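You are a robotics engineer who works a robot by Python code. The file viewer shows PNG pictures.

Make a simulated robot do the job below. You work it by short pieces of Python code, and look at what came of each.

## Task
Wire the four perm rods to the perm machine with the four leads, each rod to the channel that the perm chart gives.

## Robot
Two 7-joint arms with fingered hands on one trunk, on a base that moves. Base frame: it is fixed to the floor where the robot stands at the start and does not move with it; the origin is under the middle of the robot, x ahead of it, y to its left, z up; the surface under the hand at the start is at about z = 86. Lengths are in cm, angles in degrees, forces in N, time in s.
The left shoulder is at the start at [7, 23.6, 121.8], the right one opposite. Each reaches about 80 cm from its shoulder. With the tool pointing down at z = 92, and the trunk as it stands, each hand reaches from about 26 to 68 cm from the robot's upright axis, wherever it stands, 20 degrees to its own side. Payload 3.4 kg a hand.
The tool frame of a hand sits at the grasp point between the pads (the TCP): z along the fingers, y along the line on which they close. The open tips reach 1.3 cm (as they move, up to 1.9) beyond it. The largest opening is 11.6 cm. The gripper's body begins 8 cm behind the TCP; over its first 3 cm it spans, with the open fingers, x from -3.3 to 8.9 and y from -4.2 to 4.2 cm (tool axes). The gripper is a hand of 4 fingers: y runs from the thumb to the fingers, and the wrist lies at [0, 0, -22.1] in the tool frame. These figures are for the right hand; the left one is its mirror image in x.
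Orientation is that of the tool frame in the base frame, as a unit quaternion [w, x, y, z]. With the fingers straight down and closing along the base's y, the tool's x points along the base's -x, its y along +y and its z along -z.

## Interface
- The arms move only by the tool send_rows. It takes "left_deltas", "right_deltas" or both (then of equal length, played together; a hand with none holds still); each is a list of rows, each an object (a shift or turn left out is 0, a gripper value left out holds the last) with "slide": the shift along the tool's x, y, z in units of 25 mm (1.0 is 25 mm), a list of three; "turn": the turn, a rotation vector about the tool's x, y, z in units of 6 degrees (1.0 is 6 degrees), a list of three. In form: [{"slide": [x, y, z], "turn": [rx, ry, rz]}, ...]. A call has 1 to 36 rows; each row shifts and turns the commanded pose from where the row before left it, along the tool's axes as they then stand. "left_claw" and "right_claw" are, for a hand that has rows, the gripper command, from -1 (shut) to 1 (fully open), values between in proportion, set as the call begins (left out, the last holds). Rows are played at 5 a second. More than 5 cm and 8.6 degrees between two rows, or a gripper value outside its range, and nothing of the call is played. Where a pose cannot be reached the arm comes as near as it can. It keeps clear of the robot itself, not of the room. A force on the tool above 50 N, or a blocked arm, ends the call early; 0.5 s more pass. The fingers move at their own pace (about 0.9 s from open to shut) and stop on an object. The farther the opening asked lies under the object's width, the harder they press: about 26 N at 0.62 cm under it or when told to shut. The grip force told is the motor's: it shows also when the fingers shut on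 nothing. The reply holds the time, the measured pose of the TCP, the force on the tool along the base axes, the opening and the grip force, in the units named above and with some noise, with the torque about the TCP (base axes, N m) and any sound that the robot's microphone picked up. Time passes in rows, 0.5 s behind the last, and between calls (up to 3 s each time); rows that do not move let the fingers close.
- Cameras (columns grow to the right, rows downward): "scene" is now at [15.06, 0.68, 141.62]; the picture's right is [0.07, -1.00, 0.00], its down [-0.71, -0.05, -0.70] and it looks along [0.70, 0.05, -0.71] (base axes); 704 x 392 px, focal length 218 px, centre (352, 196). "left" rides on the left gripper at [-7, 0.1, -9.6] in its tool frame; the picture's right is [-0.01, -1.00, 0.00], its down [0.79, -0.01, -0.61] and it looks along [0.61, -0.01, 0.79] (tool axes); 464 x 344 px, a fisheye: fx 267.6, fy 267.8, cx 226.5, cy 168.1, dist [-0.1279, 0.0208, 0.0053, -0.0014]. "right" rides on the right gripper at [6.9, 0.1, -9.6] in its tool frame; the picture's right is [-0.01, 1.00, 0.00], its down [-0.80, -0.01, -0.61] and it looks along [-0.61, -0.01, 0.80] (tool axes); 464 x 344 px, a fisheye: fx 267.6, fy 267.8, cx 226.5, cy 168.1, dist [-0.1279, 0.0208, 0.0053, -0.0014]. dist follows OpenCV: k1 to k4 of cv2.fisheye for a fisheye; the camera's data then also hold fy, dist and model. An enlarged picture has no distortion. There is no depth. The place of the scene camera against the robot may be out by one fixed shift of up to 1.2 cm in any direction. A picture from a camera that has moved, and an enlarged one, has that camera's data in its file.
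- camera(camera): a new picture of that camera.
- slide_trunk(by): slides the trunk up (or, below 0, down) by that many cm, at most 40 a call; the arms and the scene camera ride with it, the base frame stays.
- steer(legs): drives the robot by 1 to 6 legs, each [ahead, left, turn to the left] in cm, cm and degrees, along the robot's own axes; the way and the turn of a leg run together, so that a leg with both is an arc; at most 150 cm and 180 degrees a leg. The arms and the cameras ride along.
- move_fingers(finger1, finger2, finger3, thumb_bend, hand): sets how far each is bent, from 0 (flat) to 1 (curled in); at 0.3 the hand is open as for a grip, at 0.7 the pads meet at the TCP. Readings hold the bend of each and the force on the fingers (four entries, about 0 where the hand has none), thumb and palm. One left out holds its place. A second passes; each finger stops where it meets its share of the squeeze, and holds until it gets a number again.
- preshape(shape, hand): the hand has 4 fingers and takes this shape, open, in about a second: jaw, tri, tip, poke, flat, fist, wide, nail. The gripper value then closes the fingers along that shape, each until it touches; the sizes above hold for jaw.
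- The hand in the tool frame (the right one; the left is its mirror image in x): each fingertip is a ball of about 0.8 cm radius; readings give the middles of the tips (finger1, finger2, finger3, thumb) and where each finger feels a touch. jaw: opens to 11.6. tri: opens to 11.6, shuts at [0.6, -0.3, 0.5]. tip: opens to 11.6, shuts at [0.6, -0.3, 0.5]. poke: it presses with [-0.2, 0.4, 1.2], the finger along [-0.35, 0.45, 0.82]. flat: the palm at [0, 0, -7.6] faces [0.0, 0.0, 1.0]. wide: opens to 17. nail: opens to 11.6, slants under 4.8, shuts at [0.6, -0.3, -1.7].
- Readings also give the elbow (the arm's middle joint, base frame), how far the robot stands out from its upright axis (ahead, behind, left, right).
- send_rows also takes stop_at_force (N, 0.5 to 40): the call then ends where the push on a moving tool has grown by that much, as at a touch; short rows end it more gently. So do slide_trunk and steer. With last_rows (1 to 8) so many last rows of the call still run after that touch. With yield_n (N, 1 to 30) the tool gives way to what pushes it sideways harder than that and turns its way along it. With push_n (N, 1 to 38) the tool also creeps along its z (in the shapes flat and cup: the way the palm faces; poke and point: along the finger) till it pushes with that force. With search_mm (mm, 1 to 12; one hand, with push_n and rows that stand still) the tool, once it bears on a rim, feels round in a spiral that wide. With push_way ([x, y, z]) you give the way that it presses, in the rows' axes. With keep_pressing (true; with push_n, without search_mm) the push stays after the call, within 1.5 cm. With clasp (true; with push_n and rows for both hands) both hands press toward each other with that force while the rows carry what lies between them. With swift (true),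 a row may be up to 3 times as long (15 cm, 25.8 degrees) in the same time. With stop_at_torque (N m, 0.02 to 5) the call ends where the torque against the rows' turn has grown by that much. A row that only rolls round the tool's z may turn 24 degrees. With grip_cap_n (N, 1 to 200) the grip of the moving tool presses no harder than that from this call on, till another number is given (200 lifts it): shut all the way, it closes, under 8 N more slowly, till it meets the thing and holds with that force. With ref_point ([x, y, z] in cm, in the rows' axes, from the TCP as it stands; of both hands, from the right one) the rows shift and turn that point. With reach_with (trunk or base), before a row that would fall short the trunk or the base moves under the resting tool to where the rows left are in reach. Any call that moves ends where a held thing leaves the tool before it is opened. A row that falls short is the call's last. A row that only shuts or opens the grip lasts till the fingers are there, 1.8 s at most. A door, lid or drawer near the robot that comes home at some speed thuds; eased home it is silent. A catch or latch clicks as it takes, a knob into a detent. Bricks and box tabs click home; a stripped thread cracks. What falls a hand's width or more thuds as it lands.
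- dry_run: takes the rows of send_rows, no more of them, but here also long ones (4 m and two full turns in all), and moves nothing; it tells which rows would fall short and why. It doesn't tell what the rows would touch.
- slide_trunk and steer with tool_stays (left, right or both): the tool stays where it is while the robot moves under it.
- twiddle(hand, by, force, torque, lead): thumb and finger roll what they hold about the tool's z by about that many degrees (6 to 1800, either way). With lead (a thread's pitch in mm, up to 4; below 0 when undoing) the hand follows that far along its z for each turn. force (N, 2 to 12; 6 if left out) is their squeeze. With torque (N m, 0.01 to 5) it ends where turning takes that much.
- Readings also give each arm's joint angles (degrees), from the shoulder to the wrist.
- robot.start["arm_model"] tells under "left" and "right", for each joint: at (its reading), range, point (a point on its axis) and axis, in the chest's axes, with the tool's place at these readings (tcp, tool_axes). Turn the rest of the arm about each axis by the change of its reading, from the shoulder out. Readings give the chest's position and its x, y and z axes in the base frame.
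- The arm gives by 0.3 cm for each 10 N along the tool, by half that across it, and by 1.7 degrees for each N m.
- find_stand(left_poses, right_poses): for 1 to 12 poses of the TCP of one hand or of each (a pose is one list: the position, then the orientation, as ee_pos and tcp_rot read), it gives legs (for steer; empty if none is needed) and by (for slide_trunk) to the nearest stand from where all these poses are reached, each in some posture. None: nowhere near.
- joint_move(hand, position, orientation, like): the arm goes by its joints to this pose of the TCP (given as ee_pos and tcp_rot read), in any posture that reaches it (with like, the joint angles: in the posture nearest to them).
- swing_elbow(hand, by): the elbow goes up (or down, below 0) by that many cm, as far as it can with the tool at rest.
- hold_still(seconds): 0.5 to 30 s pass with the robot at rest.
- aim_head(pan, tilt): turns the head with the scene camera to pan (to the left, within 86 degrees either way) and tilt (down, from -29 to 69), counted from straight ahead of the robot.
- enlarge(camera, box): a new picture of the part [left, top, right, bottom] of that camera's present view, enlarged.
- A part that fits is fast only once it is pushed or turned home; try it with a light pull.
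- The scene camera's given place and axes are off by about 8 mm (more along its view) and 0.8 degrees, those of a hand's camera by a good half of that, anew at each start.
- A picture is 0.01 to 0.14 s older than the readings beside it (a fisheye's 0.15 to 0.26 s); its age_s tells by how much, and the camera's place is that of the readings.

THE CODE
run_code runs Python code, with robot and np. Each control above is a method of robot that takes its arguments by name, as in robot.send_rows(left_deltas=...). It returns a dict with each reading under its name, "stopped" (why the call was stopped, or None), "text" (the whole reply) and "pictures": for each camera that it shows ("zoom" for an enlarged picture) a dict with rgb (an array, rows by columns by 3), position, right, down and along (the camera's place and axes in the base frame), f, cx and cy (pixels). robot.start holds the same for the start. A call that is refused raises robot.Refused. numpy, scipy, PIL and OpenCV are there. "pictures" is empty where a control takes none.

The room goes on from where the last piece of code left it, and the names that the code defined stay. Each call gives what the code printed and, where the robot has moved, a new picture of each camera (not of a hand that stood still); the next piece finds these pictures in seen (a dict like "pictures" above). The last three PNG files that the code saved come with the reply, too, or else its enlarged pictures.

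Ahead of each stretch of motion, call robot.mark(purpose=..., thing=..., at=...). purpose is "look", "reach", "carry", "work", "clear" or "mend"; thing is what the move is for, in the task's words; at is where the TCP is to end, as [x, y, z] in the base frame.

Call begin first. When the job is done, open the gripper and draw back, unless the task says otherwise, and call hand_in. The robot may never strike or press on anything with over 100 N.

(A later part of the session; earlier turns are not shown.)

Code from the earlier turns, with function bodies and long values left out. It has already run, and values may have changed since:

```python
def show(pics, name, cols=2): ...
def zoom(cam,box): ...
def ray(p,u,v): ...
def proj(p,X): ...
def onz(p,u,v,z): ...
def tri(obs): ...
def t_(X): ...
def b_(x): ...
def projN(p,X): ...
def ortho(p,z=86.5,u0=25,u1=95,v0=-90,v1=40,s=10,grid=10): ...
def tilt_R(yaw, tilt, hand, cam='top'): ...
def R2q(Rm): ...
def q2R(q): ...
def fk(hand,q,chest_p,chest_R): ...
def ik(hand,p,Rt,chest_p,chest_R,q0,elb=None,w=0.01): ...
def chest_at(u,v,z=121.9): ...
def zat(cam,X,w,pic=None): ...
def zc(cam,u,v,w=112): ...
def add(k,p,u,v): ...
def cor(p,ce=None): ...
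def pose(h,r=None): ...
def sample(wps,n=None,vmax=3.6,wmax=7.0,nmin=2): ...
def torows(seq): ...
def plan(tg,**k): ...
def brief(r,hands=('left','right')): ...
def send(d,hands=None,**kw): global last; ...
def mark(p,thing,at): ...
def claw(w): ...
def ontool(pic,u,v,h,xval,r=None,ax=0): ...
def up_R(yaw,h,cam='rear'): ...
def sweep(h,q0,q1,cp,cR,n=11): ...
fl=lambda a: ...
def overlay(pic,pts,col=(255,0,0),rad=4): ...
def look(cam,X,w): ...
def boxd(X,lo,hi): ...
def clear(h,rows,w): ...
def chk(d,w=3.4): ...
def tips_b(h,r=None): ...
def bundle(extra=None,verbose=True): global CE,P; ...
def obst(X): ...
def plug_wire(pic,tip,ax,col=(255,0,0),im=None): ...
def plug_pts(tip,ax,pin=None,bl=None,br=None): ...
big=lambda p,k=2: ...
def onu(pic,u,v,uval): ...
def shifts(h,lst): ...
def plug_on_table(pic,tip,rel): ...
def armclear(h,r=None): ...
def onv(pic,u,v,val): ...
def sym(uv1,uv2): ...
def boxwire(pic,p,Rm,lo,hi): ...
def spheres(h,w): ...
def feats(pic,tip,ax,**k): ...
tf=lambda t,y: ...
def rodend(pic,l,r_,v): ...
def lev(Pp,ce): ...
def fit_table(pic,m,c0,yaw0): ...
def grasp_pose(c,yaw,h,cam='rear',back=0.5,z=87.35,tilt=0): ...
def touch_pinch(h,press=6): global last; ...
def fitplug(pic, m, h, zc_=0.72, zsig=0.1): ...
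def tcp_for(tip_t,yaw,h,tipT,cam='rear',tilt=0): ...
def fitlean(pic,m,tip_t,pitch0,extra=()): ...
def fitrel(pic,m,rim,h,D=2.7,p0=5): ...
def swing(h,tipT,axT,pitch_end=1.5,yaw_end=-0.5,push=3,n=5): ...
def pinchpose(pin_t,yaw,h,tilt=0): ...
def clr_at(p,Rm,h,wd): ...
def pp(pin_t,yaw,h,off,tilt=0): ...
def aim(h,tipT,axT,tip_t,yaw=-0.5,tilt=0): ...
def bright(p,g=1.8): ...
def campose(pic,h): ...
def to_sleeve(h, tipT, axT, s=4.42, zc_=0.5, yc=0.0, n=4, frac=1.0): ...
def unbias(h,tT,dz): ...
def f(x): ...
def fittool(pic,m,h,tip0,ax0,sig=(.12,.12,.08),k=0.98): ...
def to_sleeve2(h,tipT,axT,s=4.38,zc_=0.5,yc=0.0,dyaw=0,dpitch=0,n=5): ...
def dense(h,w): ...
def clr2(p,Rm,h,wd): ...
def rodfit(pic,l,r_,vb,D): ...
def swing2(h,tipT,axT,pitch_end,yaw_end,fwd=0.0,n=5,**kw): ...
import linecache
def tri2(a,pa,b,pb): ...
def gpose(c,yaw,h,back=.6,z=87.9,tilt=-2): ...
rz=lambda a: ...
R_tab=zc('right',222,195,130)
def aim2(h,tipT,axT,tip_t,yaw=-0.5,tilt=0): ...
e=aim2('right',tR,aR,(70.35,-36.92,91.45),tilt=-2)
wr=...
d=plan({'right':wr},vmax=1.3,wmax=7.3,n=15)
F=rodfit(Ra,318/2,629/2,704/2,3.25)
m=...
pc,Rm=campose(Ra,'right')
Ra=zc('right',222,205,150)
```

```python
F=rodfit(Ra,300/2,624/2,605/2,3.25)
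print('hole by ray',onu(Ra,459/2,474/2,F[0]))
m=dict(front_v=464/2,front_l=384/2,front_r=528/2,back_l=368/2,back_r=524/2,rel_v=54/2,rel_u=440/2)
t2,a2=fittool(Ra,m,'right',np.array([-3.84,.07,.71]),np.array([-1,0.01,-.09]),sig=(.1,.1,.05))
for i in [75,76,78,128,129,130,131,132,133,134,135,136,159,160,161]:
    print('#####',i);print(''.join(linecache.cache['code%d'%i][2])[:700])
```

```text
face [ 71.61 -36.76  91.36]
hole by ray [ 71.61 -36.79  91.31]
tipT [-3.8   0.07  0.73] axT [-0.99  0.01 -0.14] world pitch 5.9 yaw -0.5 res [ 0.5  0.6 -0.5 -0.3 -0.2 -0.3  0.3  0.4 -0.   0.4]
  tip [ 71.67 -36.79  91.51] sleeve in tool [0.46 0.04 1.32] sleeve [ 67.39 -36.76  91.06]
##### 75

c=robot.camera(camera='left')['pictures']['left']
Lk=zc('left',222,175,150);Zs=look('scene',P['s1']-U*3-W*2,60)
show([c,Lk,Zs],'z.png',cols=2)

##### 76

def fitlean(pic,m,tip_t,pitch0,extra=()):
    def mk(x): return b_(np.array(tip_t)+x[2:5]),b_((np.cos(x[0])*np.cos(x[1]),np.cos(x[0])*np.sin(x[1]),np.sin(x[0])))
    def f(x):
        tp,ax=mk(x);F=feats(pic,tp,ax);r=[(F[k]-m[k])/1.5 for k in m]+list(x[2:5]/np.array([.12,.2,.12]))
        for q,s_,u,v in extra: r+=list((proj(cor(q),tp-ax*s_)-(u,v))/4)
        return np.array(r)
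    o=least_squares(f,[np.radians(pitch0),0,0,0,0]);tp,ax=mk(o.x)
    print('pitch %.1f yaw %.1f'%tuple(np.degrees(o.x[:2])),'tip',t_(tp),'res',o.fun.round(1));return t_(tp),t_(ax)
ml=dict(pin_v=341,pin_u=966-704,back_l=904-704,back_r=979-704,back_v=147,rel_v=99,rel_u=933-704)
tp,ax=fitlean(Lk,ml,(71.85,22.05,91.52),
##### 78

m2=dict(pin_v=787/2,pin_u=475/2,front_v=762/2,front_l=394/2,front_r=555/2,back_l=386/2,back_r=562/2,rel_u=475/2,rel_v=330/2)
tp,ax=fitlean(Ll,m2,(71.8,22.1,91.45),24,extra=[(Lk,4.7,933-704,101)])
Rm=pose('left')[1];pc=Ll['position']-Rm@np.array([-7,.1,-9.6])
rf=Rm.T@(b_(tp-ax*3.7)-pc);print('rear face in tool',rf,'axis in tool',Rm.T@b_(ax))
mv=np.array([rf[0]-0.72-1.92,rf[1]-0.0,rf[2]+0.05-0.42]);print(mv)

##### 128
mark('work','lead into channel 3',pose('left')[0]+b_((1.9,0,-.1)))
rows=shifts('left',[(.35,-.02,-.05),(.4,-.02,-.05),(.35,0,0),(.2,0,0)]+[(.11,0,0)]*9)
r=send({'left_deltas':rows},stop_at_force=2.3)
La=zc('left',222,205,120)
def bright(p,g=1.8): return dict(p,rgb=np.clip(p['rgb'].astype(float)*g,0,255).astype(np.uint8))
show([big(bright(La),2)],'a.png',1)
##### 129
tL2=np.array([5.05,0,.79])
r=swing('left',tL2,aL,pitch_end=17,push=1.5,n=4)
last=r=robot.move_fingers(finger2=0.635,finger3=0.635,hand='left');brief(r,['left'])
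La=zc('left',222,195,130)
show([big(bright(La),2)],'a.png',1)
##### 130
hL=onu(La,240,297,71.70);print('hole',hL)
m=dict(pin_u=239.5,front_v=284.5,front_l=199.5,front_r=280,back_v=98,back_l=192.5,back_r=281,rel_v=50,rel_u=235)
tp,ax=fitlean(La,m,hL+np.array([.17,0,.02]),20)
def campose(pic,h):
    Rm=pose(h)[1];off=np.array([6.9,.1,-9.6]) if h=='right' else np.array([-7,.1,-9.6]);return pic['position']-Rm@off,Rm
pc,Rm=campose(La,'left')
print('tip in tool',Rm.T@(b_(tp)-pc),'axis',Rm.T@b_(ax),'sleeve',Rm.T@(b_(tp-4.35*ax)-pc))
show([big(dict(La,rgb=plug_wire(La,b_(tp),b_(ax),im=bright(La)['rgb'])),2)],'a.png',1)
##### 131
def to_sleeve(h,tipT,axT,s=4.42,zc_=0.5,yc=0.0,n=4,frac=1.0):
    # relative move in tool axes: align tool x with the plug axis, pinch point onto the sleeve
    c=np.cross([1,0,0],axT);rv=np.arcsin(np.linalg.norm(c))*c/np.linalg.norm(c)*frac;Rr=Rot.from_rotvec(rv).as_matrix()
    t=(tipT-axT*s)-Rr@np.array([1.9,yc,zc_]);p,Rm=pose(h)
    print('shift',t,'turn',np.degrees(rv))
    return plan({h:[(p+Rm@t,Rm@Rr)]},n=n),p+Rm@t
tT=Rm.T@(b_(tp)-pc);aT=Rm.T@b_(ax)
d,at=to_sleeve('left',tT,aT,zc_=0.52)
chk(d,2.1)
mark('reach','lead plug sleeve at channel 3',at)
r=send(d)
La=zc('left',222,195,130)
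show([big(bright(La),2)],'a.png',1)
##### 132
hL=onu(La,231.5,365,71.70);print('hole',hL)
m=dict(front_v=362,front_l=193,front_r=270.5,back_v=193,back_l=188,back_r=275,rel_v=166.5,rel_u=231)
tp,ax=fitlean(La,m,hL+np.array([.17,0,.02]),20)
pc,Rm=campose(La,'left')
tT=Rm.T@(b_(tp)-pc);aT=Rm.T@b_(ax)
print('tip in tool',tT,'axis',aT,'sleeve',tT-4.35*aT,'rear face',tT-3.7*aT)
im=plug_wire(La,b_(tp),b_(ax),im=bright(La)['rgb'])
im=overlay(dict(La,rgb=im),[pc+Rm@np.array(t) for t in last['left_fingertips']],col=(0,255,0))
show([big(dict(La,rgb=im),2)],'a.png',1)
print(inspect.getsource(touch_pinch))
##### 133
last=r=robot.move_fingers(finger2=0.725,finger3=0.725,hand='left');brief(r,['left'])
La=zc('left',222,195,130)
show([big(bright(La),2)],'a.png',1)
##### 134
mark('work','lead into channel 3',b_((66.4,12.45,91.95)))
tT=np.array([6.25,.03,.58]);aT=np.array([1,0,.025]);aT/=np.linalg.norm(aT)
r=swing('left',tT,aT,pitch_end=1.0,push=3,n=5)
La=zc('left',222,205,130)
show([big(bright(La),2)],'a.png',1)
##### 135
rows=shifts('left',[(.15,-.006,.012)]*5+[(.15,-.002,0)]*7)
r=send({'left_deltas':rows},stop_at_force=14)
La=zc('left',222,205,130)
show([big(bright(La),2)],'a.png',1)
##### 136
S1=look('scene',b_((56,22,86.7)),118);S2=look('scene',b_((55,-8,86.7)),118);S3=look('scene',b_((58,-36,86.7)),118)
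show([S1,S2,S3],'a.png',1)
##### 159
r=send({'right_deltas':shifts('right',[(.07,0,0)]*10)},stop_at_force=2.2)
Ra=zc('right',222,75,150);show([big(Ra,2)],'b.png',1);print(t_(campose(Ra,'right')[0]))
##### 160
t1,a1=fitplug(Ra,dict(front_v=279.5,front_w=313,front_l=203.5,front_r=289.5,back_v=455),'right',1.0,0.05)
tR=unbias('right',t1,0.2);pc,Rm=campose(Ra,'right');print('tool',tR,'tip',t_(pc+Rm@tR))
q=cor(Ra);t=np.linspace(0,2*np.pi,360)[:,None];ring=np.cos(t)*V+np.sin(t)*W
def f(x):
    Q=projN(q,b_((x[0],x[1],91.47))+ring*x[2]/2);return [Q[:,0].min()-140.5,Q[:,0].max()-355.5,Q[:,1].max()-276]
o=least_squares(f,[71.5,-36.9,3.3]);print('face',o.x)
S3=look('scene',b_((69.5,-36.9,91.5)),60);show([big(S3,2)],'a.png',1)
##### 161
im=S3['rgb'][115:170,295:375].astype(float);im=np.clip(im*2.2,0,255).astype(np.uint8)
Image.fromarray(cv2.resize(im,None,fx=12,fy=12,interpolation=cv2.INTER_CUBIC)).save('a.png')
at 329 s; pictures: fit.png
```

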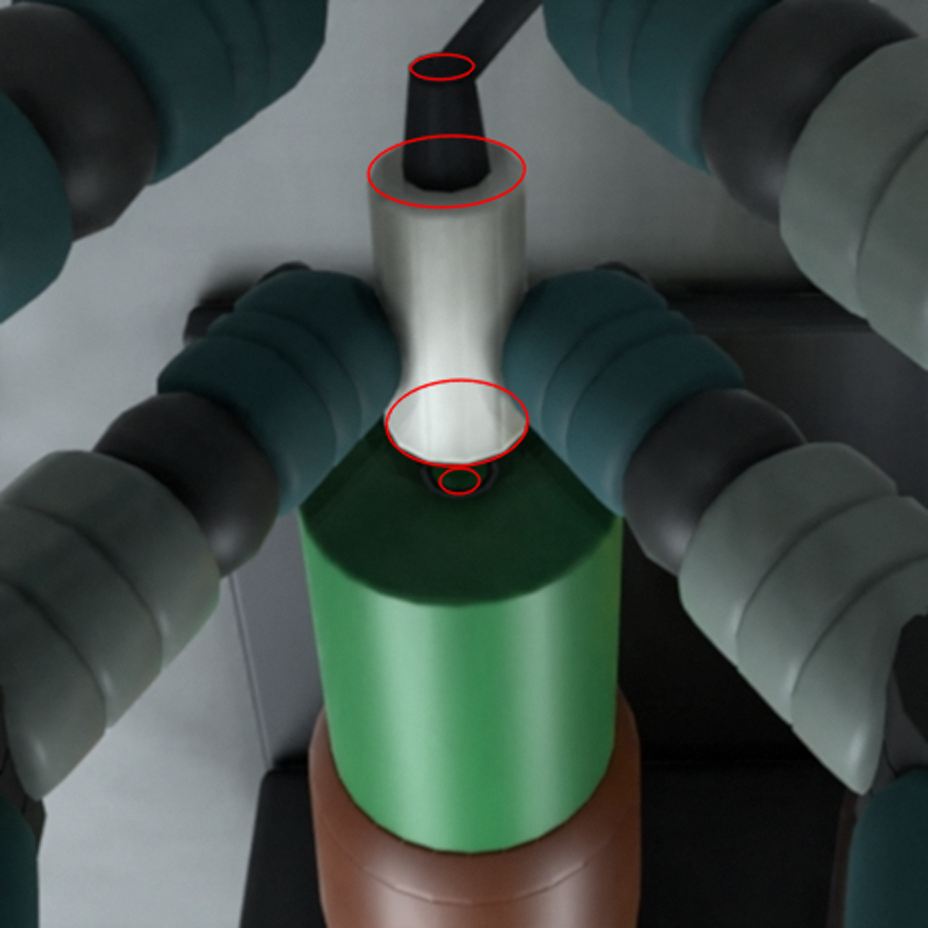

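```python
tR=np.array([-3.75,.06,.80]);aR=np.array([-1,0.005,-.085]);aR/=np.linalg.norm(aR)
r=swing('right',tR,aR,pitch_end=17,yaw_end=-2.5,push=2.0,n=5);armclear('right')
Ra=zc('right',222,195,130);show([big(bright(Ra,1.4),2)],'b.png',1)
```

```text
swing [ -0.25 -14.07   2.08]
t 330.8 stopped None
right tcp [ 67.93 -36.82  91.66] z [ 0.21 -0.01 -0.98] y [0.05 1.   0.  ] F [-4.74  0.38  0.  ] T [-0.01  0.    0.03] w 1.7 grip 5.8
   tips [[1.88, 1.59, 0.56], [-1.96, 1.15, 0.57], [-1.91, -1.26, 0.64], [1.93, -1.57, 0.49]] ff [0.0, 5.8, 5.5, 0.0, 0.0, 0.0] bend [0.65, 0.67, 0.67, 0.64]
   q [78.2, 50.3, -107.7, 86.1, -106.2, 54.1, 136.4] elbow [ 40.23 -51.05 127.4 ]
  | right_touch: [-, [-1.96, 0.69, 0.81], [-1.79, -0.64, 0.77], -]
  | right joints allow a turn about the tool's z of: [40.0, -310.0]
  | chest position: [16.5, -2.89, 132.31]
  | stops so far: 1, the hardest at 54 N
forearm axis to chart 7.6
at 331 s; pictures: scene, right, b.png
```

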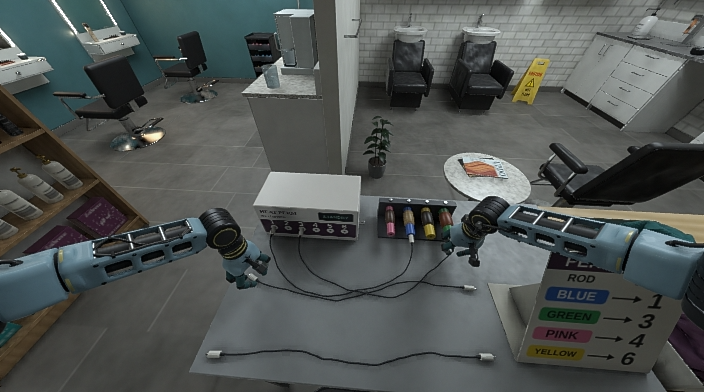

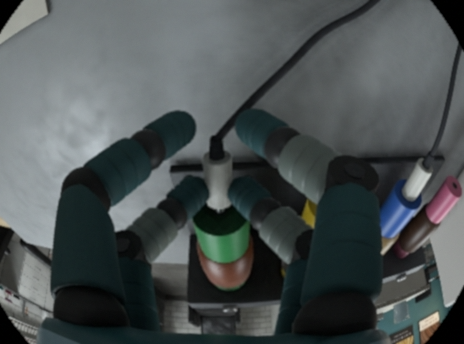

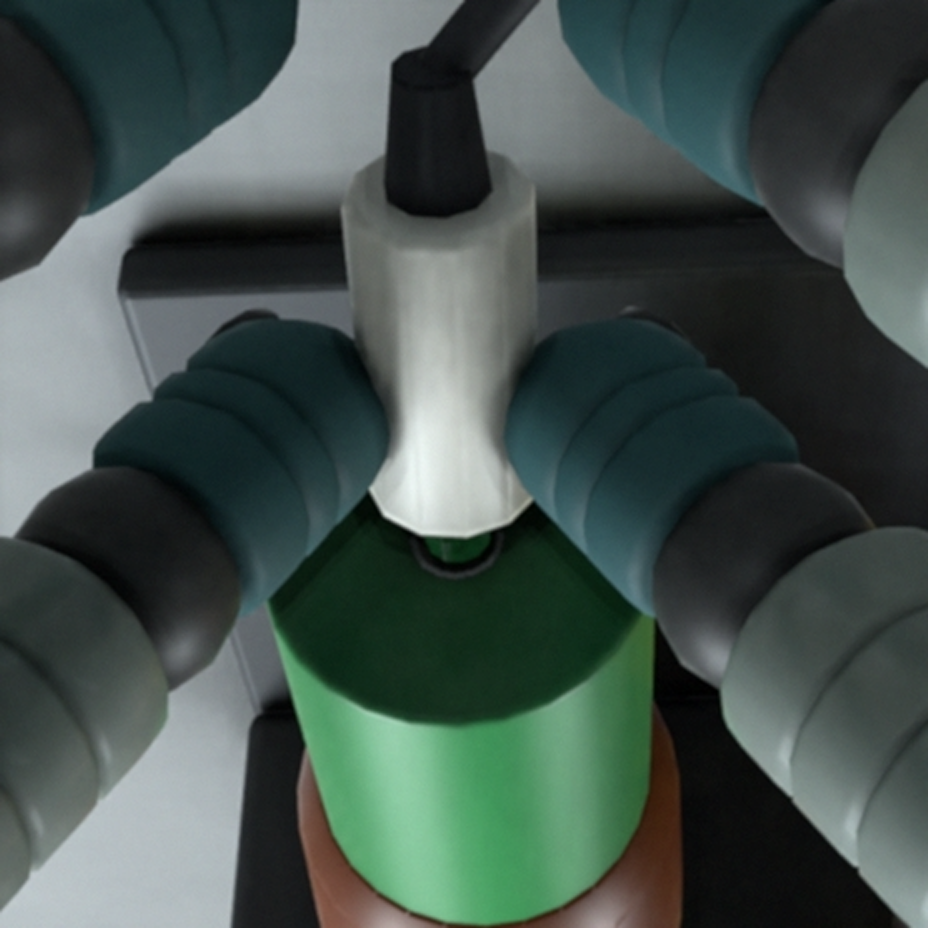

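```python
last=r=robot.move_fingers(finger2=0.635,finger3=0.635,hand='right');brief(r,['right'])
Ra=zc('right',222,195,130);show([big(bright(Ra,1.4),2)],'b.png',1)
```

```text
t 331.7 stopped None
right tcp [ 68.01 -36.86  91.67] z [ 0.21 -0.01 -0.98] y [0.05 1.   0.  ] F [-0.63  0.32  0.  ] T [-0.02 -0.02  0.03] w 1.7 grip 0.1
   tips [[1.88, 1.59, 0.56], [-1.84, 1.88, 0.5], [-1.9, -1.9, 0.54], [1.93, -1.57, 0.49]] ff [0.1, 0.0, 0.0, 0.0, 0.1, 0.0] bend [0.65, 0.63, 0.63, 0.64]
   q [78.1, 50.3, -107.6, 86.0, -106.1, 54.1, 136.4] elbow [ 40.23 -51.05 127.4 ]
  | left_mean force: [0.11, -0.07, -0.15]
  | right_mean force: [-1.17, -0.44, 0.19]
  | chest position: [16.61, -2.8, 132.35]
  | stops so far: 1, the hardest at 54 N
at 332 s; pictures: scene, b.png
```

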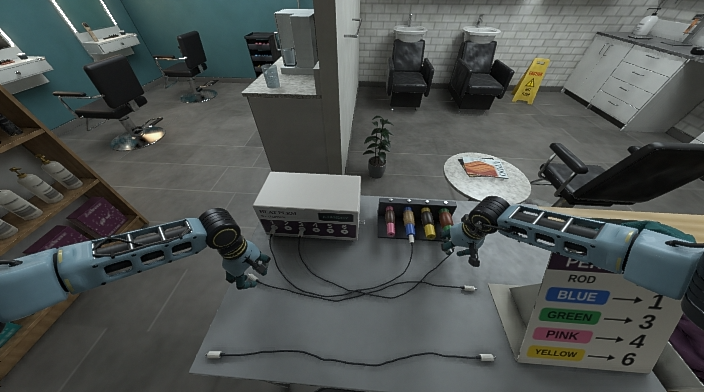

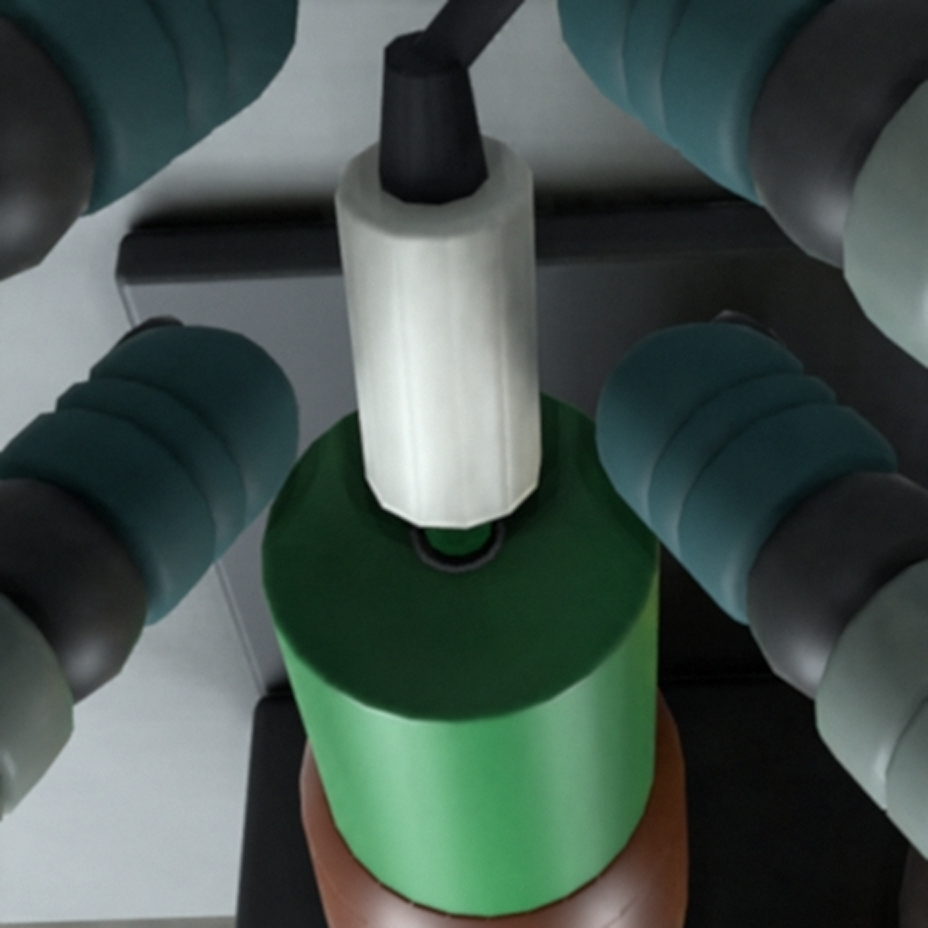

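```python
F=rodfit(Ra,262/2,660/2,721/2,3.25);pc,Rm=campose(Ra,'right')
hT=Rm.T@(b_(onu(Ra,458/2,538/2,F[0]))-pc);print('hole in tool',hT,Rm.T@(b_(F)-pc))
m=dict(front_v=528/2,front_l=364/2,front_r=541/2,back_l=335/2,back_r=533/2,rel_v=31/2,rel_u=425/2,back_w=238/2)
t1,a1=fittool(Ra,m,'right',np.array([-3.65,.07,.75]),np.array([-1,0.01,-.09]),sig=(1,1,1))
t2,a2=fittool(Ra,m,'right',hT+Rm.T@b_((.15,0,0.03)),np.array([-1,0.01,-.09]),sig=(.1,.1,.07))
```

```text
face [ 71.41 -36.9   91.51]
hole in tool [-3.31  0.12  0.75] [-3.31  0.14  0.77]
tipT [-3.29  0.11  0.69] axT [-1.    0.02  0.01] world pitch 11.1 yaw -2.1 res [-0.   0.3 -0.3 -0.6  0.5  0.3  0.1 -0.3  0.4  0.  -0.1]
  tip [ 71.37 -36.93  91.58] sleeve in tool [1.   0.04 0.63] sleeve [ 67.16 -36.78  90.75]
tipT [-3.35  0.11  0.74] axT [-1.    0.02  0.01] world pitch 11.7 yaw -2.0 res [-0.1  0.6 -0.5 -0.2  0.1  0.8  0.1 -0.6  1.1 -0.2 -0.2]
  tip [ 71.44 -36.94  91.55] sleeve in tool [0.94 0.03 0.72] sleeve [ 67.23 -36.79  90.68]
at 332 s; pictures: fit.png
```

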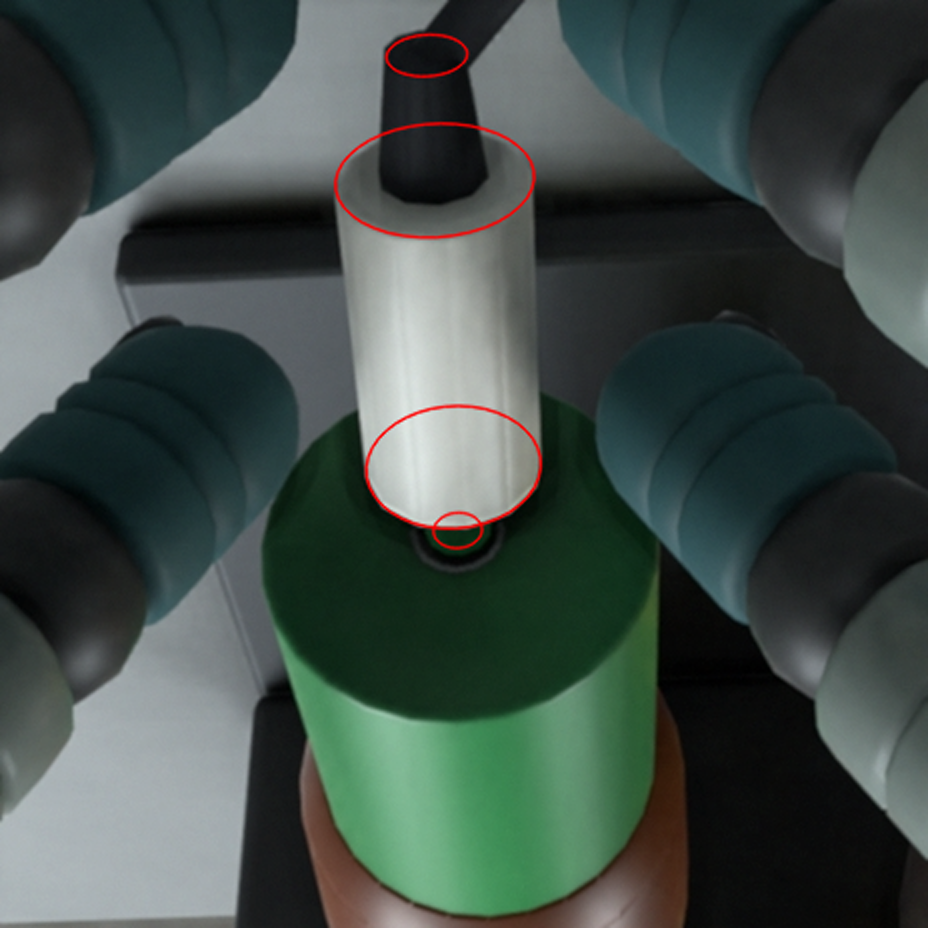

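```python
t0,a0=fittool(R_tab,dict(front_v=581/2,front_l=358/2,front_r=533/2,back_l=333/2,back_r=529/2,rel_v=86/2,rel_u=423/2,back_w=287/2),'right',np.array([-3.9,0,.6]),np.array([-1,0.01,0]),sig=(1,1,1))
Sz=look('scene',b_((64.5,-34.5,89)),70);rr=robot.camera(camera='right')['pictures']['right'];rr['cam']='right'
show([big(bright(rr,1.3),2)],'a.png',1);show([bright(Sz,1.5)],'b.png',1)
```

```text
tipT [10.06 10.21  0.37] axT [ 0.11  0.99 -0.01] world pitch -0.4 yaw 93.6 res [ 0.1 -0.2 -0.  -0.8  0.4 -0.5  0.3  0.2 14.  10.2 -0.2]
  tip [ 63.57 -31.68  86.84] sleeve in tool [9.57 5.94 0.43] sleeve [ 63.83 -35.97  86.87]
at 332 s; pictures: fit.png, a.png, b.png
```

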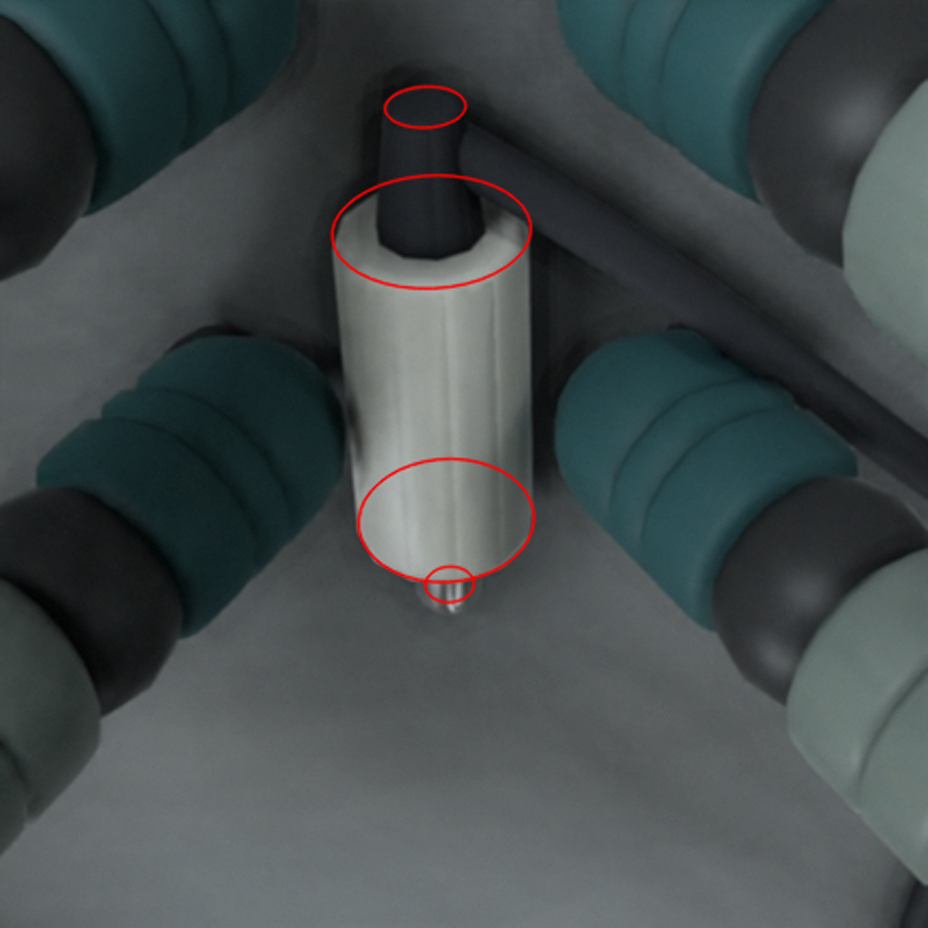

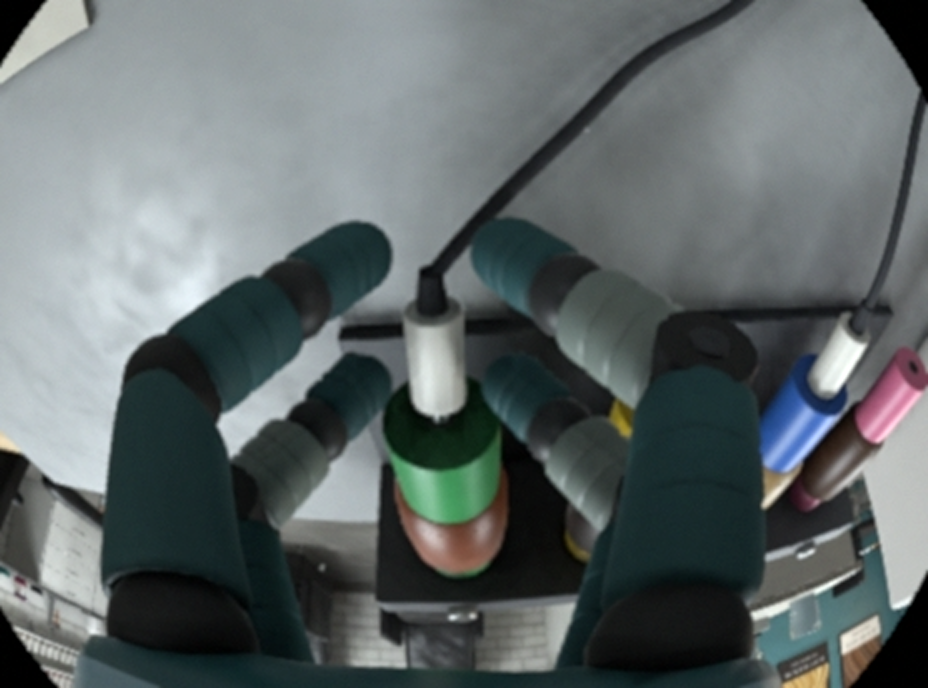

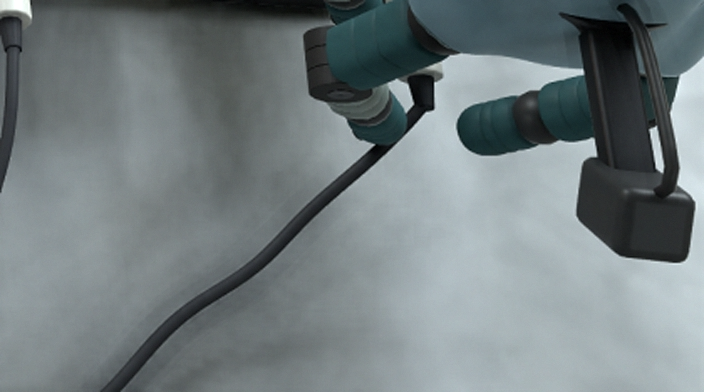

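```python
p,Rm=pose('right')
S=np.array([(421,106),(400,133),(370,158),(340,184),(300,218),(262,262),(215,293),(170,325),(130,368)])
cord=[]
for uv in [(447,257),(470,228),(500,200),(540,162),(580,122),(625,76)]:
    best=None
    for z in np.arange(86,92,.02):
        X=onz(cor(rr),uv[0]/2,uv[1]/2,z);q=proj(cor(Sz),X)
        dd=min(np.linalg.norm(q-(S[i]+(S[i+1]-S[i])*t)) for i in range(len(S)-1) for t in np.linspace(0,1,20))
        if best is None or dd<best[0]: best=(dd,X)
    cord.append(best[1]);print(uv,round(best[0],1),t_(best[1]),Rm.T@(best[1]-p))
print('sleeve end tri',t_(tri2(rr,np.array([431,272])/2,Sz,np.array([423,105]))[0]))
```

```text
(447, 257) 0.3 [ 66.8  -36.41  90.28] [1.49 0.38 1.11]
(470, 228) 0.2 [ 66.26 -35.87  89.98] [2.11 0.89 1.28]
(500, 200) 0.6 [ 65.78 -35.19  89.64] [2.69 1.54 1.51]
(540, 162) 0.6 [ 65.06 -34.27  89.24] [3.52 2.42 1.74]
(580, 122) 0.8 [ 64.39 -33.24  88.5 ] [4.38 3.41 2.32]
(625, 76) 0.3 [ 63.29 -32.08  88.02] [5.62 4.51 2.55]
sleeve end tri [ 67.19 -36.8   90.31]
at 332 s; pictures: none, as the robot has not moved
```

```python
pc,Rm=campose(Ra,'right');p,_=pose('right')
tT=np.array([-3.40,.11,.80]);aT=np.array([-1,.02,.01]);aT/=np.linalg.norm(aT)
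sl=p+Rm@(tT-4.42*aT);print('sleeve pt',t_(sl))
R2=tilt_R(-2.2,1.5,'right','under');p2=sl-R2@np.array([-1.9,0,.56])
f0=p+Rm@np.array([-1.9,0,.56]);R1=tilt_R(-2.5,3,'right','under');p1=f0+b_((-.45,0,.05))-R1@np.array([-1.9,0,.56])
w=[(p1,R1),(p2,R2)];d=plan({'right':w},vmax=.9,wmax=3.5,n=7);chk(d,2.2)
Cd=np.concatenate([np.linspace(cord[i],cord[i+1],10) for i in range(len(cord)-1)])
for a,b in sample([pose('right')]+w,vmax=.9,wmax=3.5,n=7):
    print(t_(a),[round(float(np.linalg.norm(Cd-(a+b@np.array(t)),axis=1).min()),2) for t in last['right_fingertips']],clr2(a,b,'right',2.2)['green'])
```

```text
sleeve pt [ 67.17 -36.79  90.72]
right 7 rows; clearance {'rods': (0.7, 'tip', 0), 'chart': (8.8, 'wrist', 0), 'table': (3.9, 'tip', 6)}
every row is in reach
[ 68.01 -36.86  91.67] [1.02, 3.71, 4.13, 2.09] 0.59
[ 68.01 -36.86  91.75] [1.11, 3.72, 4.14, 2.13] 0.6
[ 67.93 -36.86  91.93] [1.32, 3.67, 4.1, 2.26] 0.69
[ 67.72 -36.87  92.02] [1.51, 3.46, 3.93, 2.46] 0.93
[ 67.33 -36.87  91.98] [1.62, 3.09, 3.62, 2.66] 1.33
[ 66.46 -36.81  91.7 ] [1.8, 2.34, 2.96, 3.11] 2.21
[ 65.58 -36.74  91.36] [2.11, 1.73, 2.46, 3.65] 3.11
[ 65.26 -36.72  91.23] [2.25, 1.53, 2.34, 3.85] 3.43
at 332 s; pictures: scene
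```

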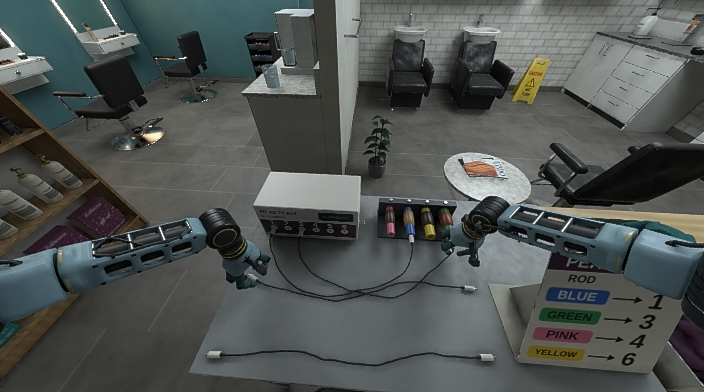

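```python
mark('reach','lead plug sleeve at the green rod',p2)
r=send(d);armclear('right')
Ra=zc('right',222,205,130);show([big(bright(Ra,1.4),2)],'b.png',1)
```

```text
t 333.6 stopped None
right tcp [ 65.4  -36.59  91.21] z [ 0.03  0.   -1.  ] y [0.03 1.   0.  ] F [ 0.43 -0.89  0.7 ] T [ 0.02  0.03 -0.01] w 1.7 grip 0.1
   tips [[1.88, 1.59, 0.56], [-1.84, 1.88, 0.5], [-1.92, -1.79, 0.47], [1.93, -1.57, 0.49]] ff [0.0, 0.0, 0.1, 0.0, 0.1, 0.0] bend [0.65, 0.63, 0.63, 0.64]
   q [77.6, 48.5, -106.5, 82.8, -96.9, 62.0, 129.1] elbow [ 40.94 -50.14 127.17]
  | right joints allow a turn about the tool's z of: [40.0, -300.0]
  | chest position: [16.63, -2.8, 132.35]
  | stops so far: 1, the hardest at 54 N
forearm axis to chart 7.8
at 334 s; pictures: scene, right, b.png
```

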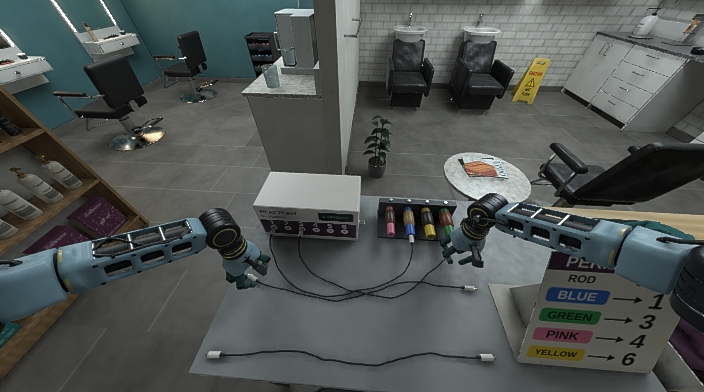

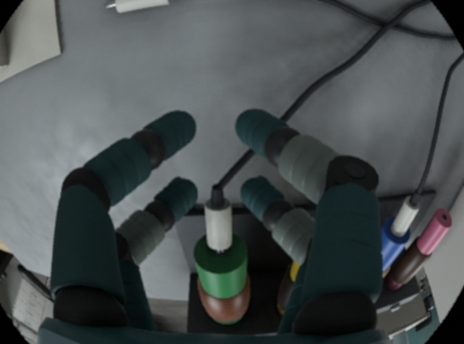

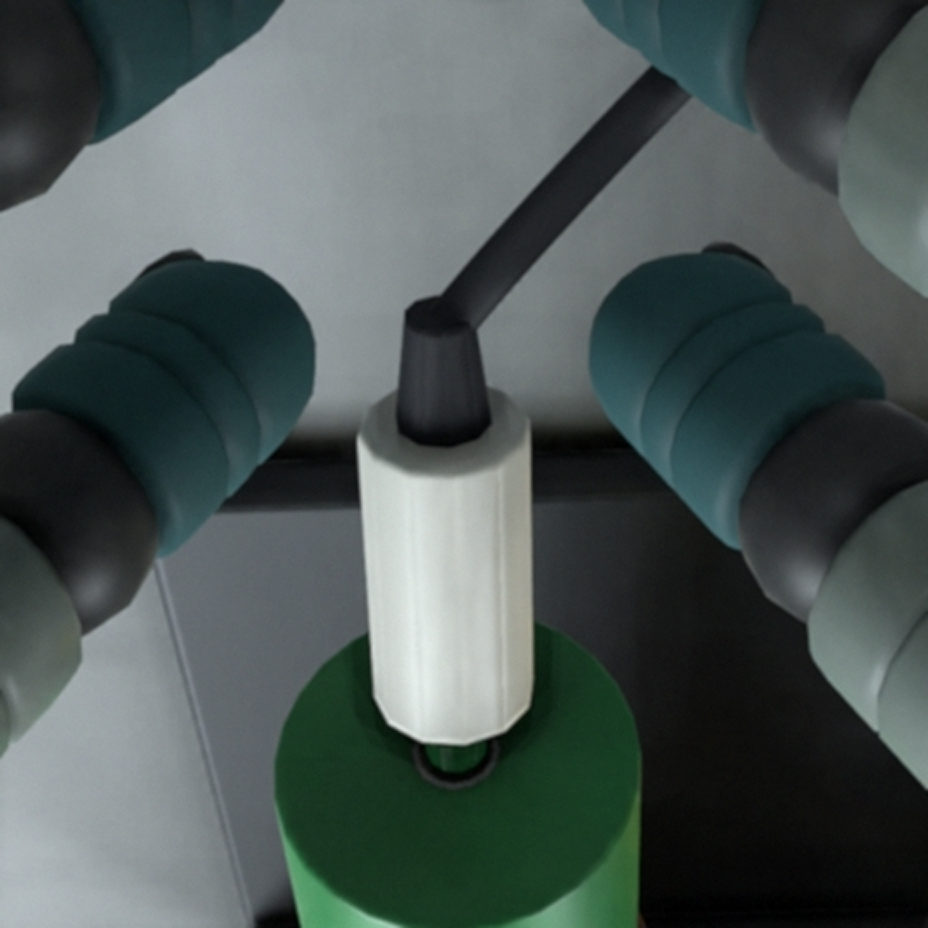

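```python
F=rodfit(Ra,275/2,642/2,927/2,3.25);pc,Rm=campose(Ra,'right')
hT=Rm.T@(b_(onu(Ra,456/2,755/2,F[0]))-pc);print('hole in tool',hT,Rm.T@(b_(F)-pc),'tcp',t_(pc))
m=dict(front_v=745/2,front_l=372/2,front_r=535/2,back_l=358/2,back_r=531/2,rel_v=297/2,rel_u=441/2,back_w=478/2)
t1,a1=fittool(Ra,m,'right',np.array([-6.2,.0,-.2]),np.array([-1,0.01,-.18]),sig=(1,1,1))
t2,a2=fittool(Ra,m,'right',hT+Rm.T@b_((.12,0,0.0)),np.array([-1,0.01,-.18]),sig=(.1,.1,.07))
```

```text
face [ 71.19 -36.79  91.4 ]
hole in tool [-6.09  0.04 -0.12] [-6.09  0.06 -0.07] tcp [ 65.11 -36.64  91.13]
tipT [-6.05  0.03 -0.19] axT [-0.99 -0.   -0.15] world pitch 10.8 yaw -2.0 res [ 0.   0.5 -0.6 -0.5  0.7  0.2 -0.1 -0.2  0.2  0.   0. ]
  tip [ 71.15 -36.81  91.52] sleeve in tool [-1.8   0.04  0.47] sleeve [ 66.93 -36.67  90.72]
tipT [-6.14  0.03 -0.14] axT [-0.99  0.   -0.16] world pitch 11.4 yaw -2.0 res [-0.2  0.8 -0.8 -0.1  0.3  0.8 -0.1 -0.5  0.7 -0.1 -0.3]
  tip [ 71.24 -36.82  91.47] sleeve in tool [-1.9   0.03  0.57] sleeve [ 67.03 -36.67  90.62]
at 334 s; pictures: fit.png
```

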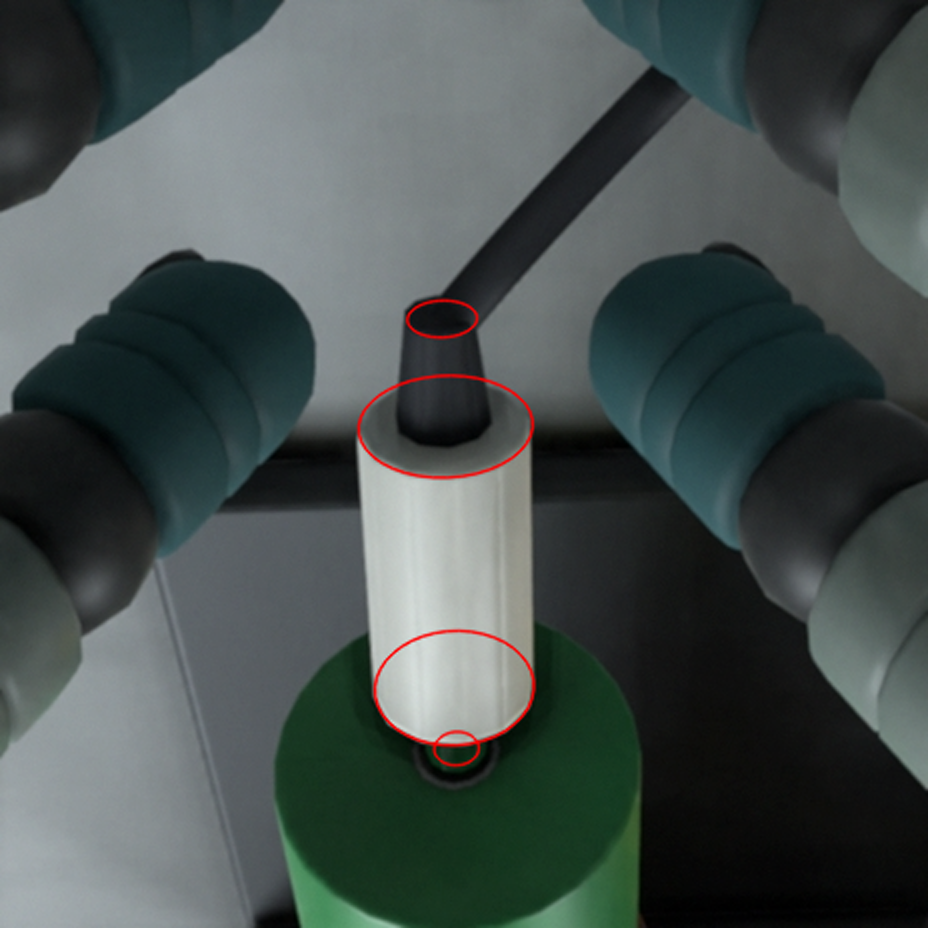

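```python
last=r=robot.move_fingers(finger2=0.725,finger3=0.725,hand='right');brief(r,['right'])
Ra=zc('right',222,205,130);show([big(bright(Ra,1.4),2)],'b.png',1)
```

```text
t 335.0 stopped None
right tcp [ 65.4  -36.56  91.21] z [ 0.03  0.   -1.  ] y [0.03 1.   0.  ] F [ 0.02 -0.54  0.  ] T [-0.03 -0.04  0.  ] w 1.7 grip 0.0
   tips [[1.88, 1.59, 0.56], [-1.93, 0.63, 0.36], [-1.9, -0.45, 0.3], [1.93, -1.57, 0.49]] ff [0.0, 0.0, 0.0, 0.0, 0.0, 0.0] bend [0.65, 0.71, 0.71, 0.64]
   q [77.6, 48.5, -106.5, 82.8, -96.8, 62.0, 129.1] elbow [ 40.94 -50.14 127.17]
  | left_mean force: [-0.02, 0.08, 0.08]
  | right_mean force: [-0.2, -0.17, -0.04]
  | chest position: [16.63, -2.8, 132.35]
  | stops so far: 1, the hardest at 54 N
at 335 s; pictures: scene, b.png
```

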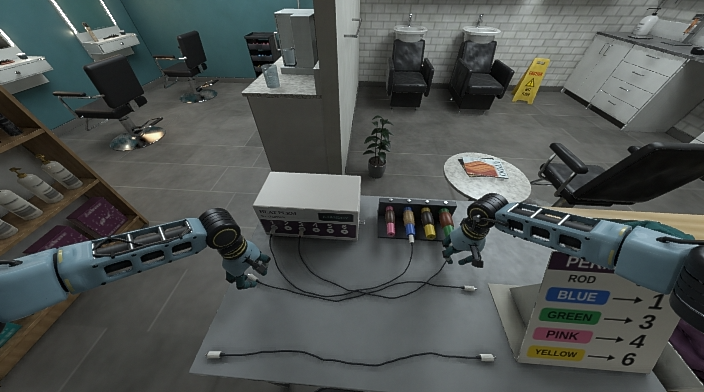

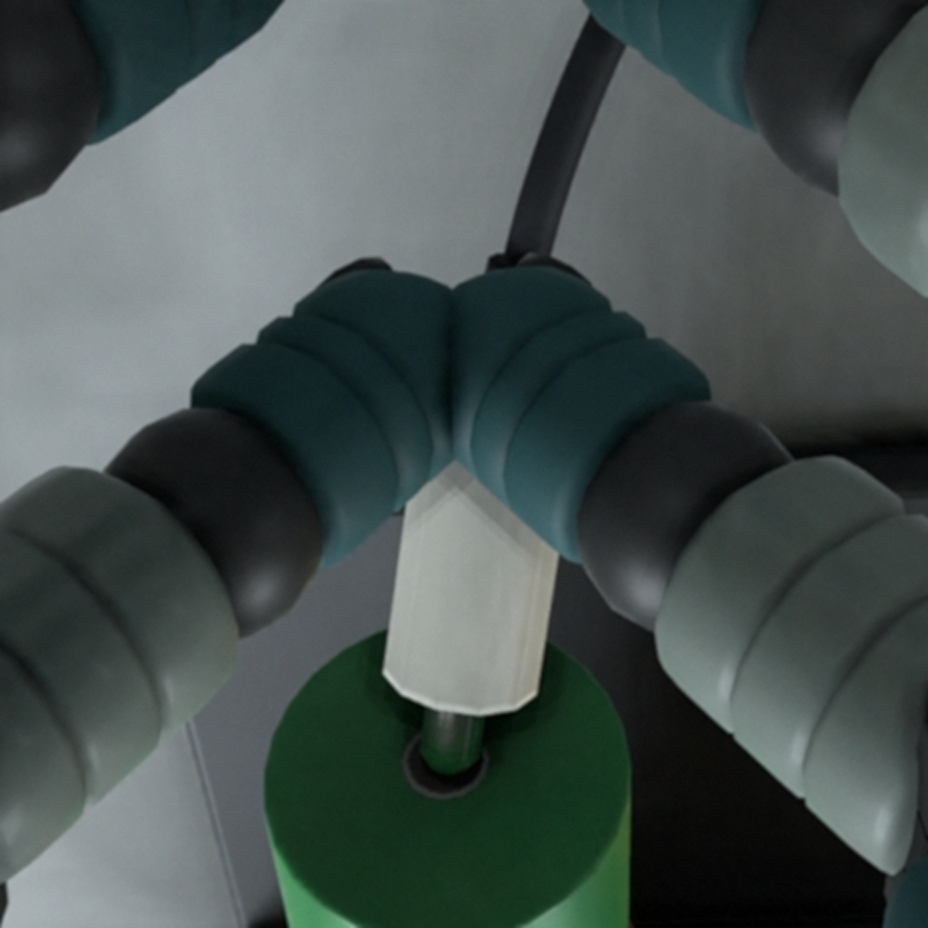

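```python
Rb=zc('right',222,215,150);Sz=look('scene',b_((67.5,-36.3,90)),60)
show([big(bright(Rb,1.4),2)],'b.png',1);show([bright(Sz,1.6)],'a.png',1)
pc,Rm=campose(Ra,'right')
m=dict(front_v=715/2,front_l=383/2,front_r=540/2,pin_u=451/2,rel_v=252/2,rel_u=520/2)
t2,a2=fittool(Ra,m,'right',np.array([-6.05,-0.05,-.1]),np.array([-.9,-0.1,-.4]),sig=(.12,.1,.1))
```

```text
tipT [-6.02 -0.07 -0.15] axT [-0.92 -0.15 -0.35] world pitch 22.4 yaw -11.0 res [-0.4  0.1  0.2 -0.2  0.4 -0.1  0.2 -0.2 -0.5]
  tip [ 71.14 -36.84  91.48] sleeve in tool [-2.05  0.56  1.35] sleeve [ 67.23 -36.08  89.85]
at 335 s; pictures: b.png, a.png, fit.png
```

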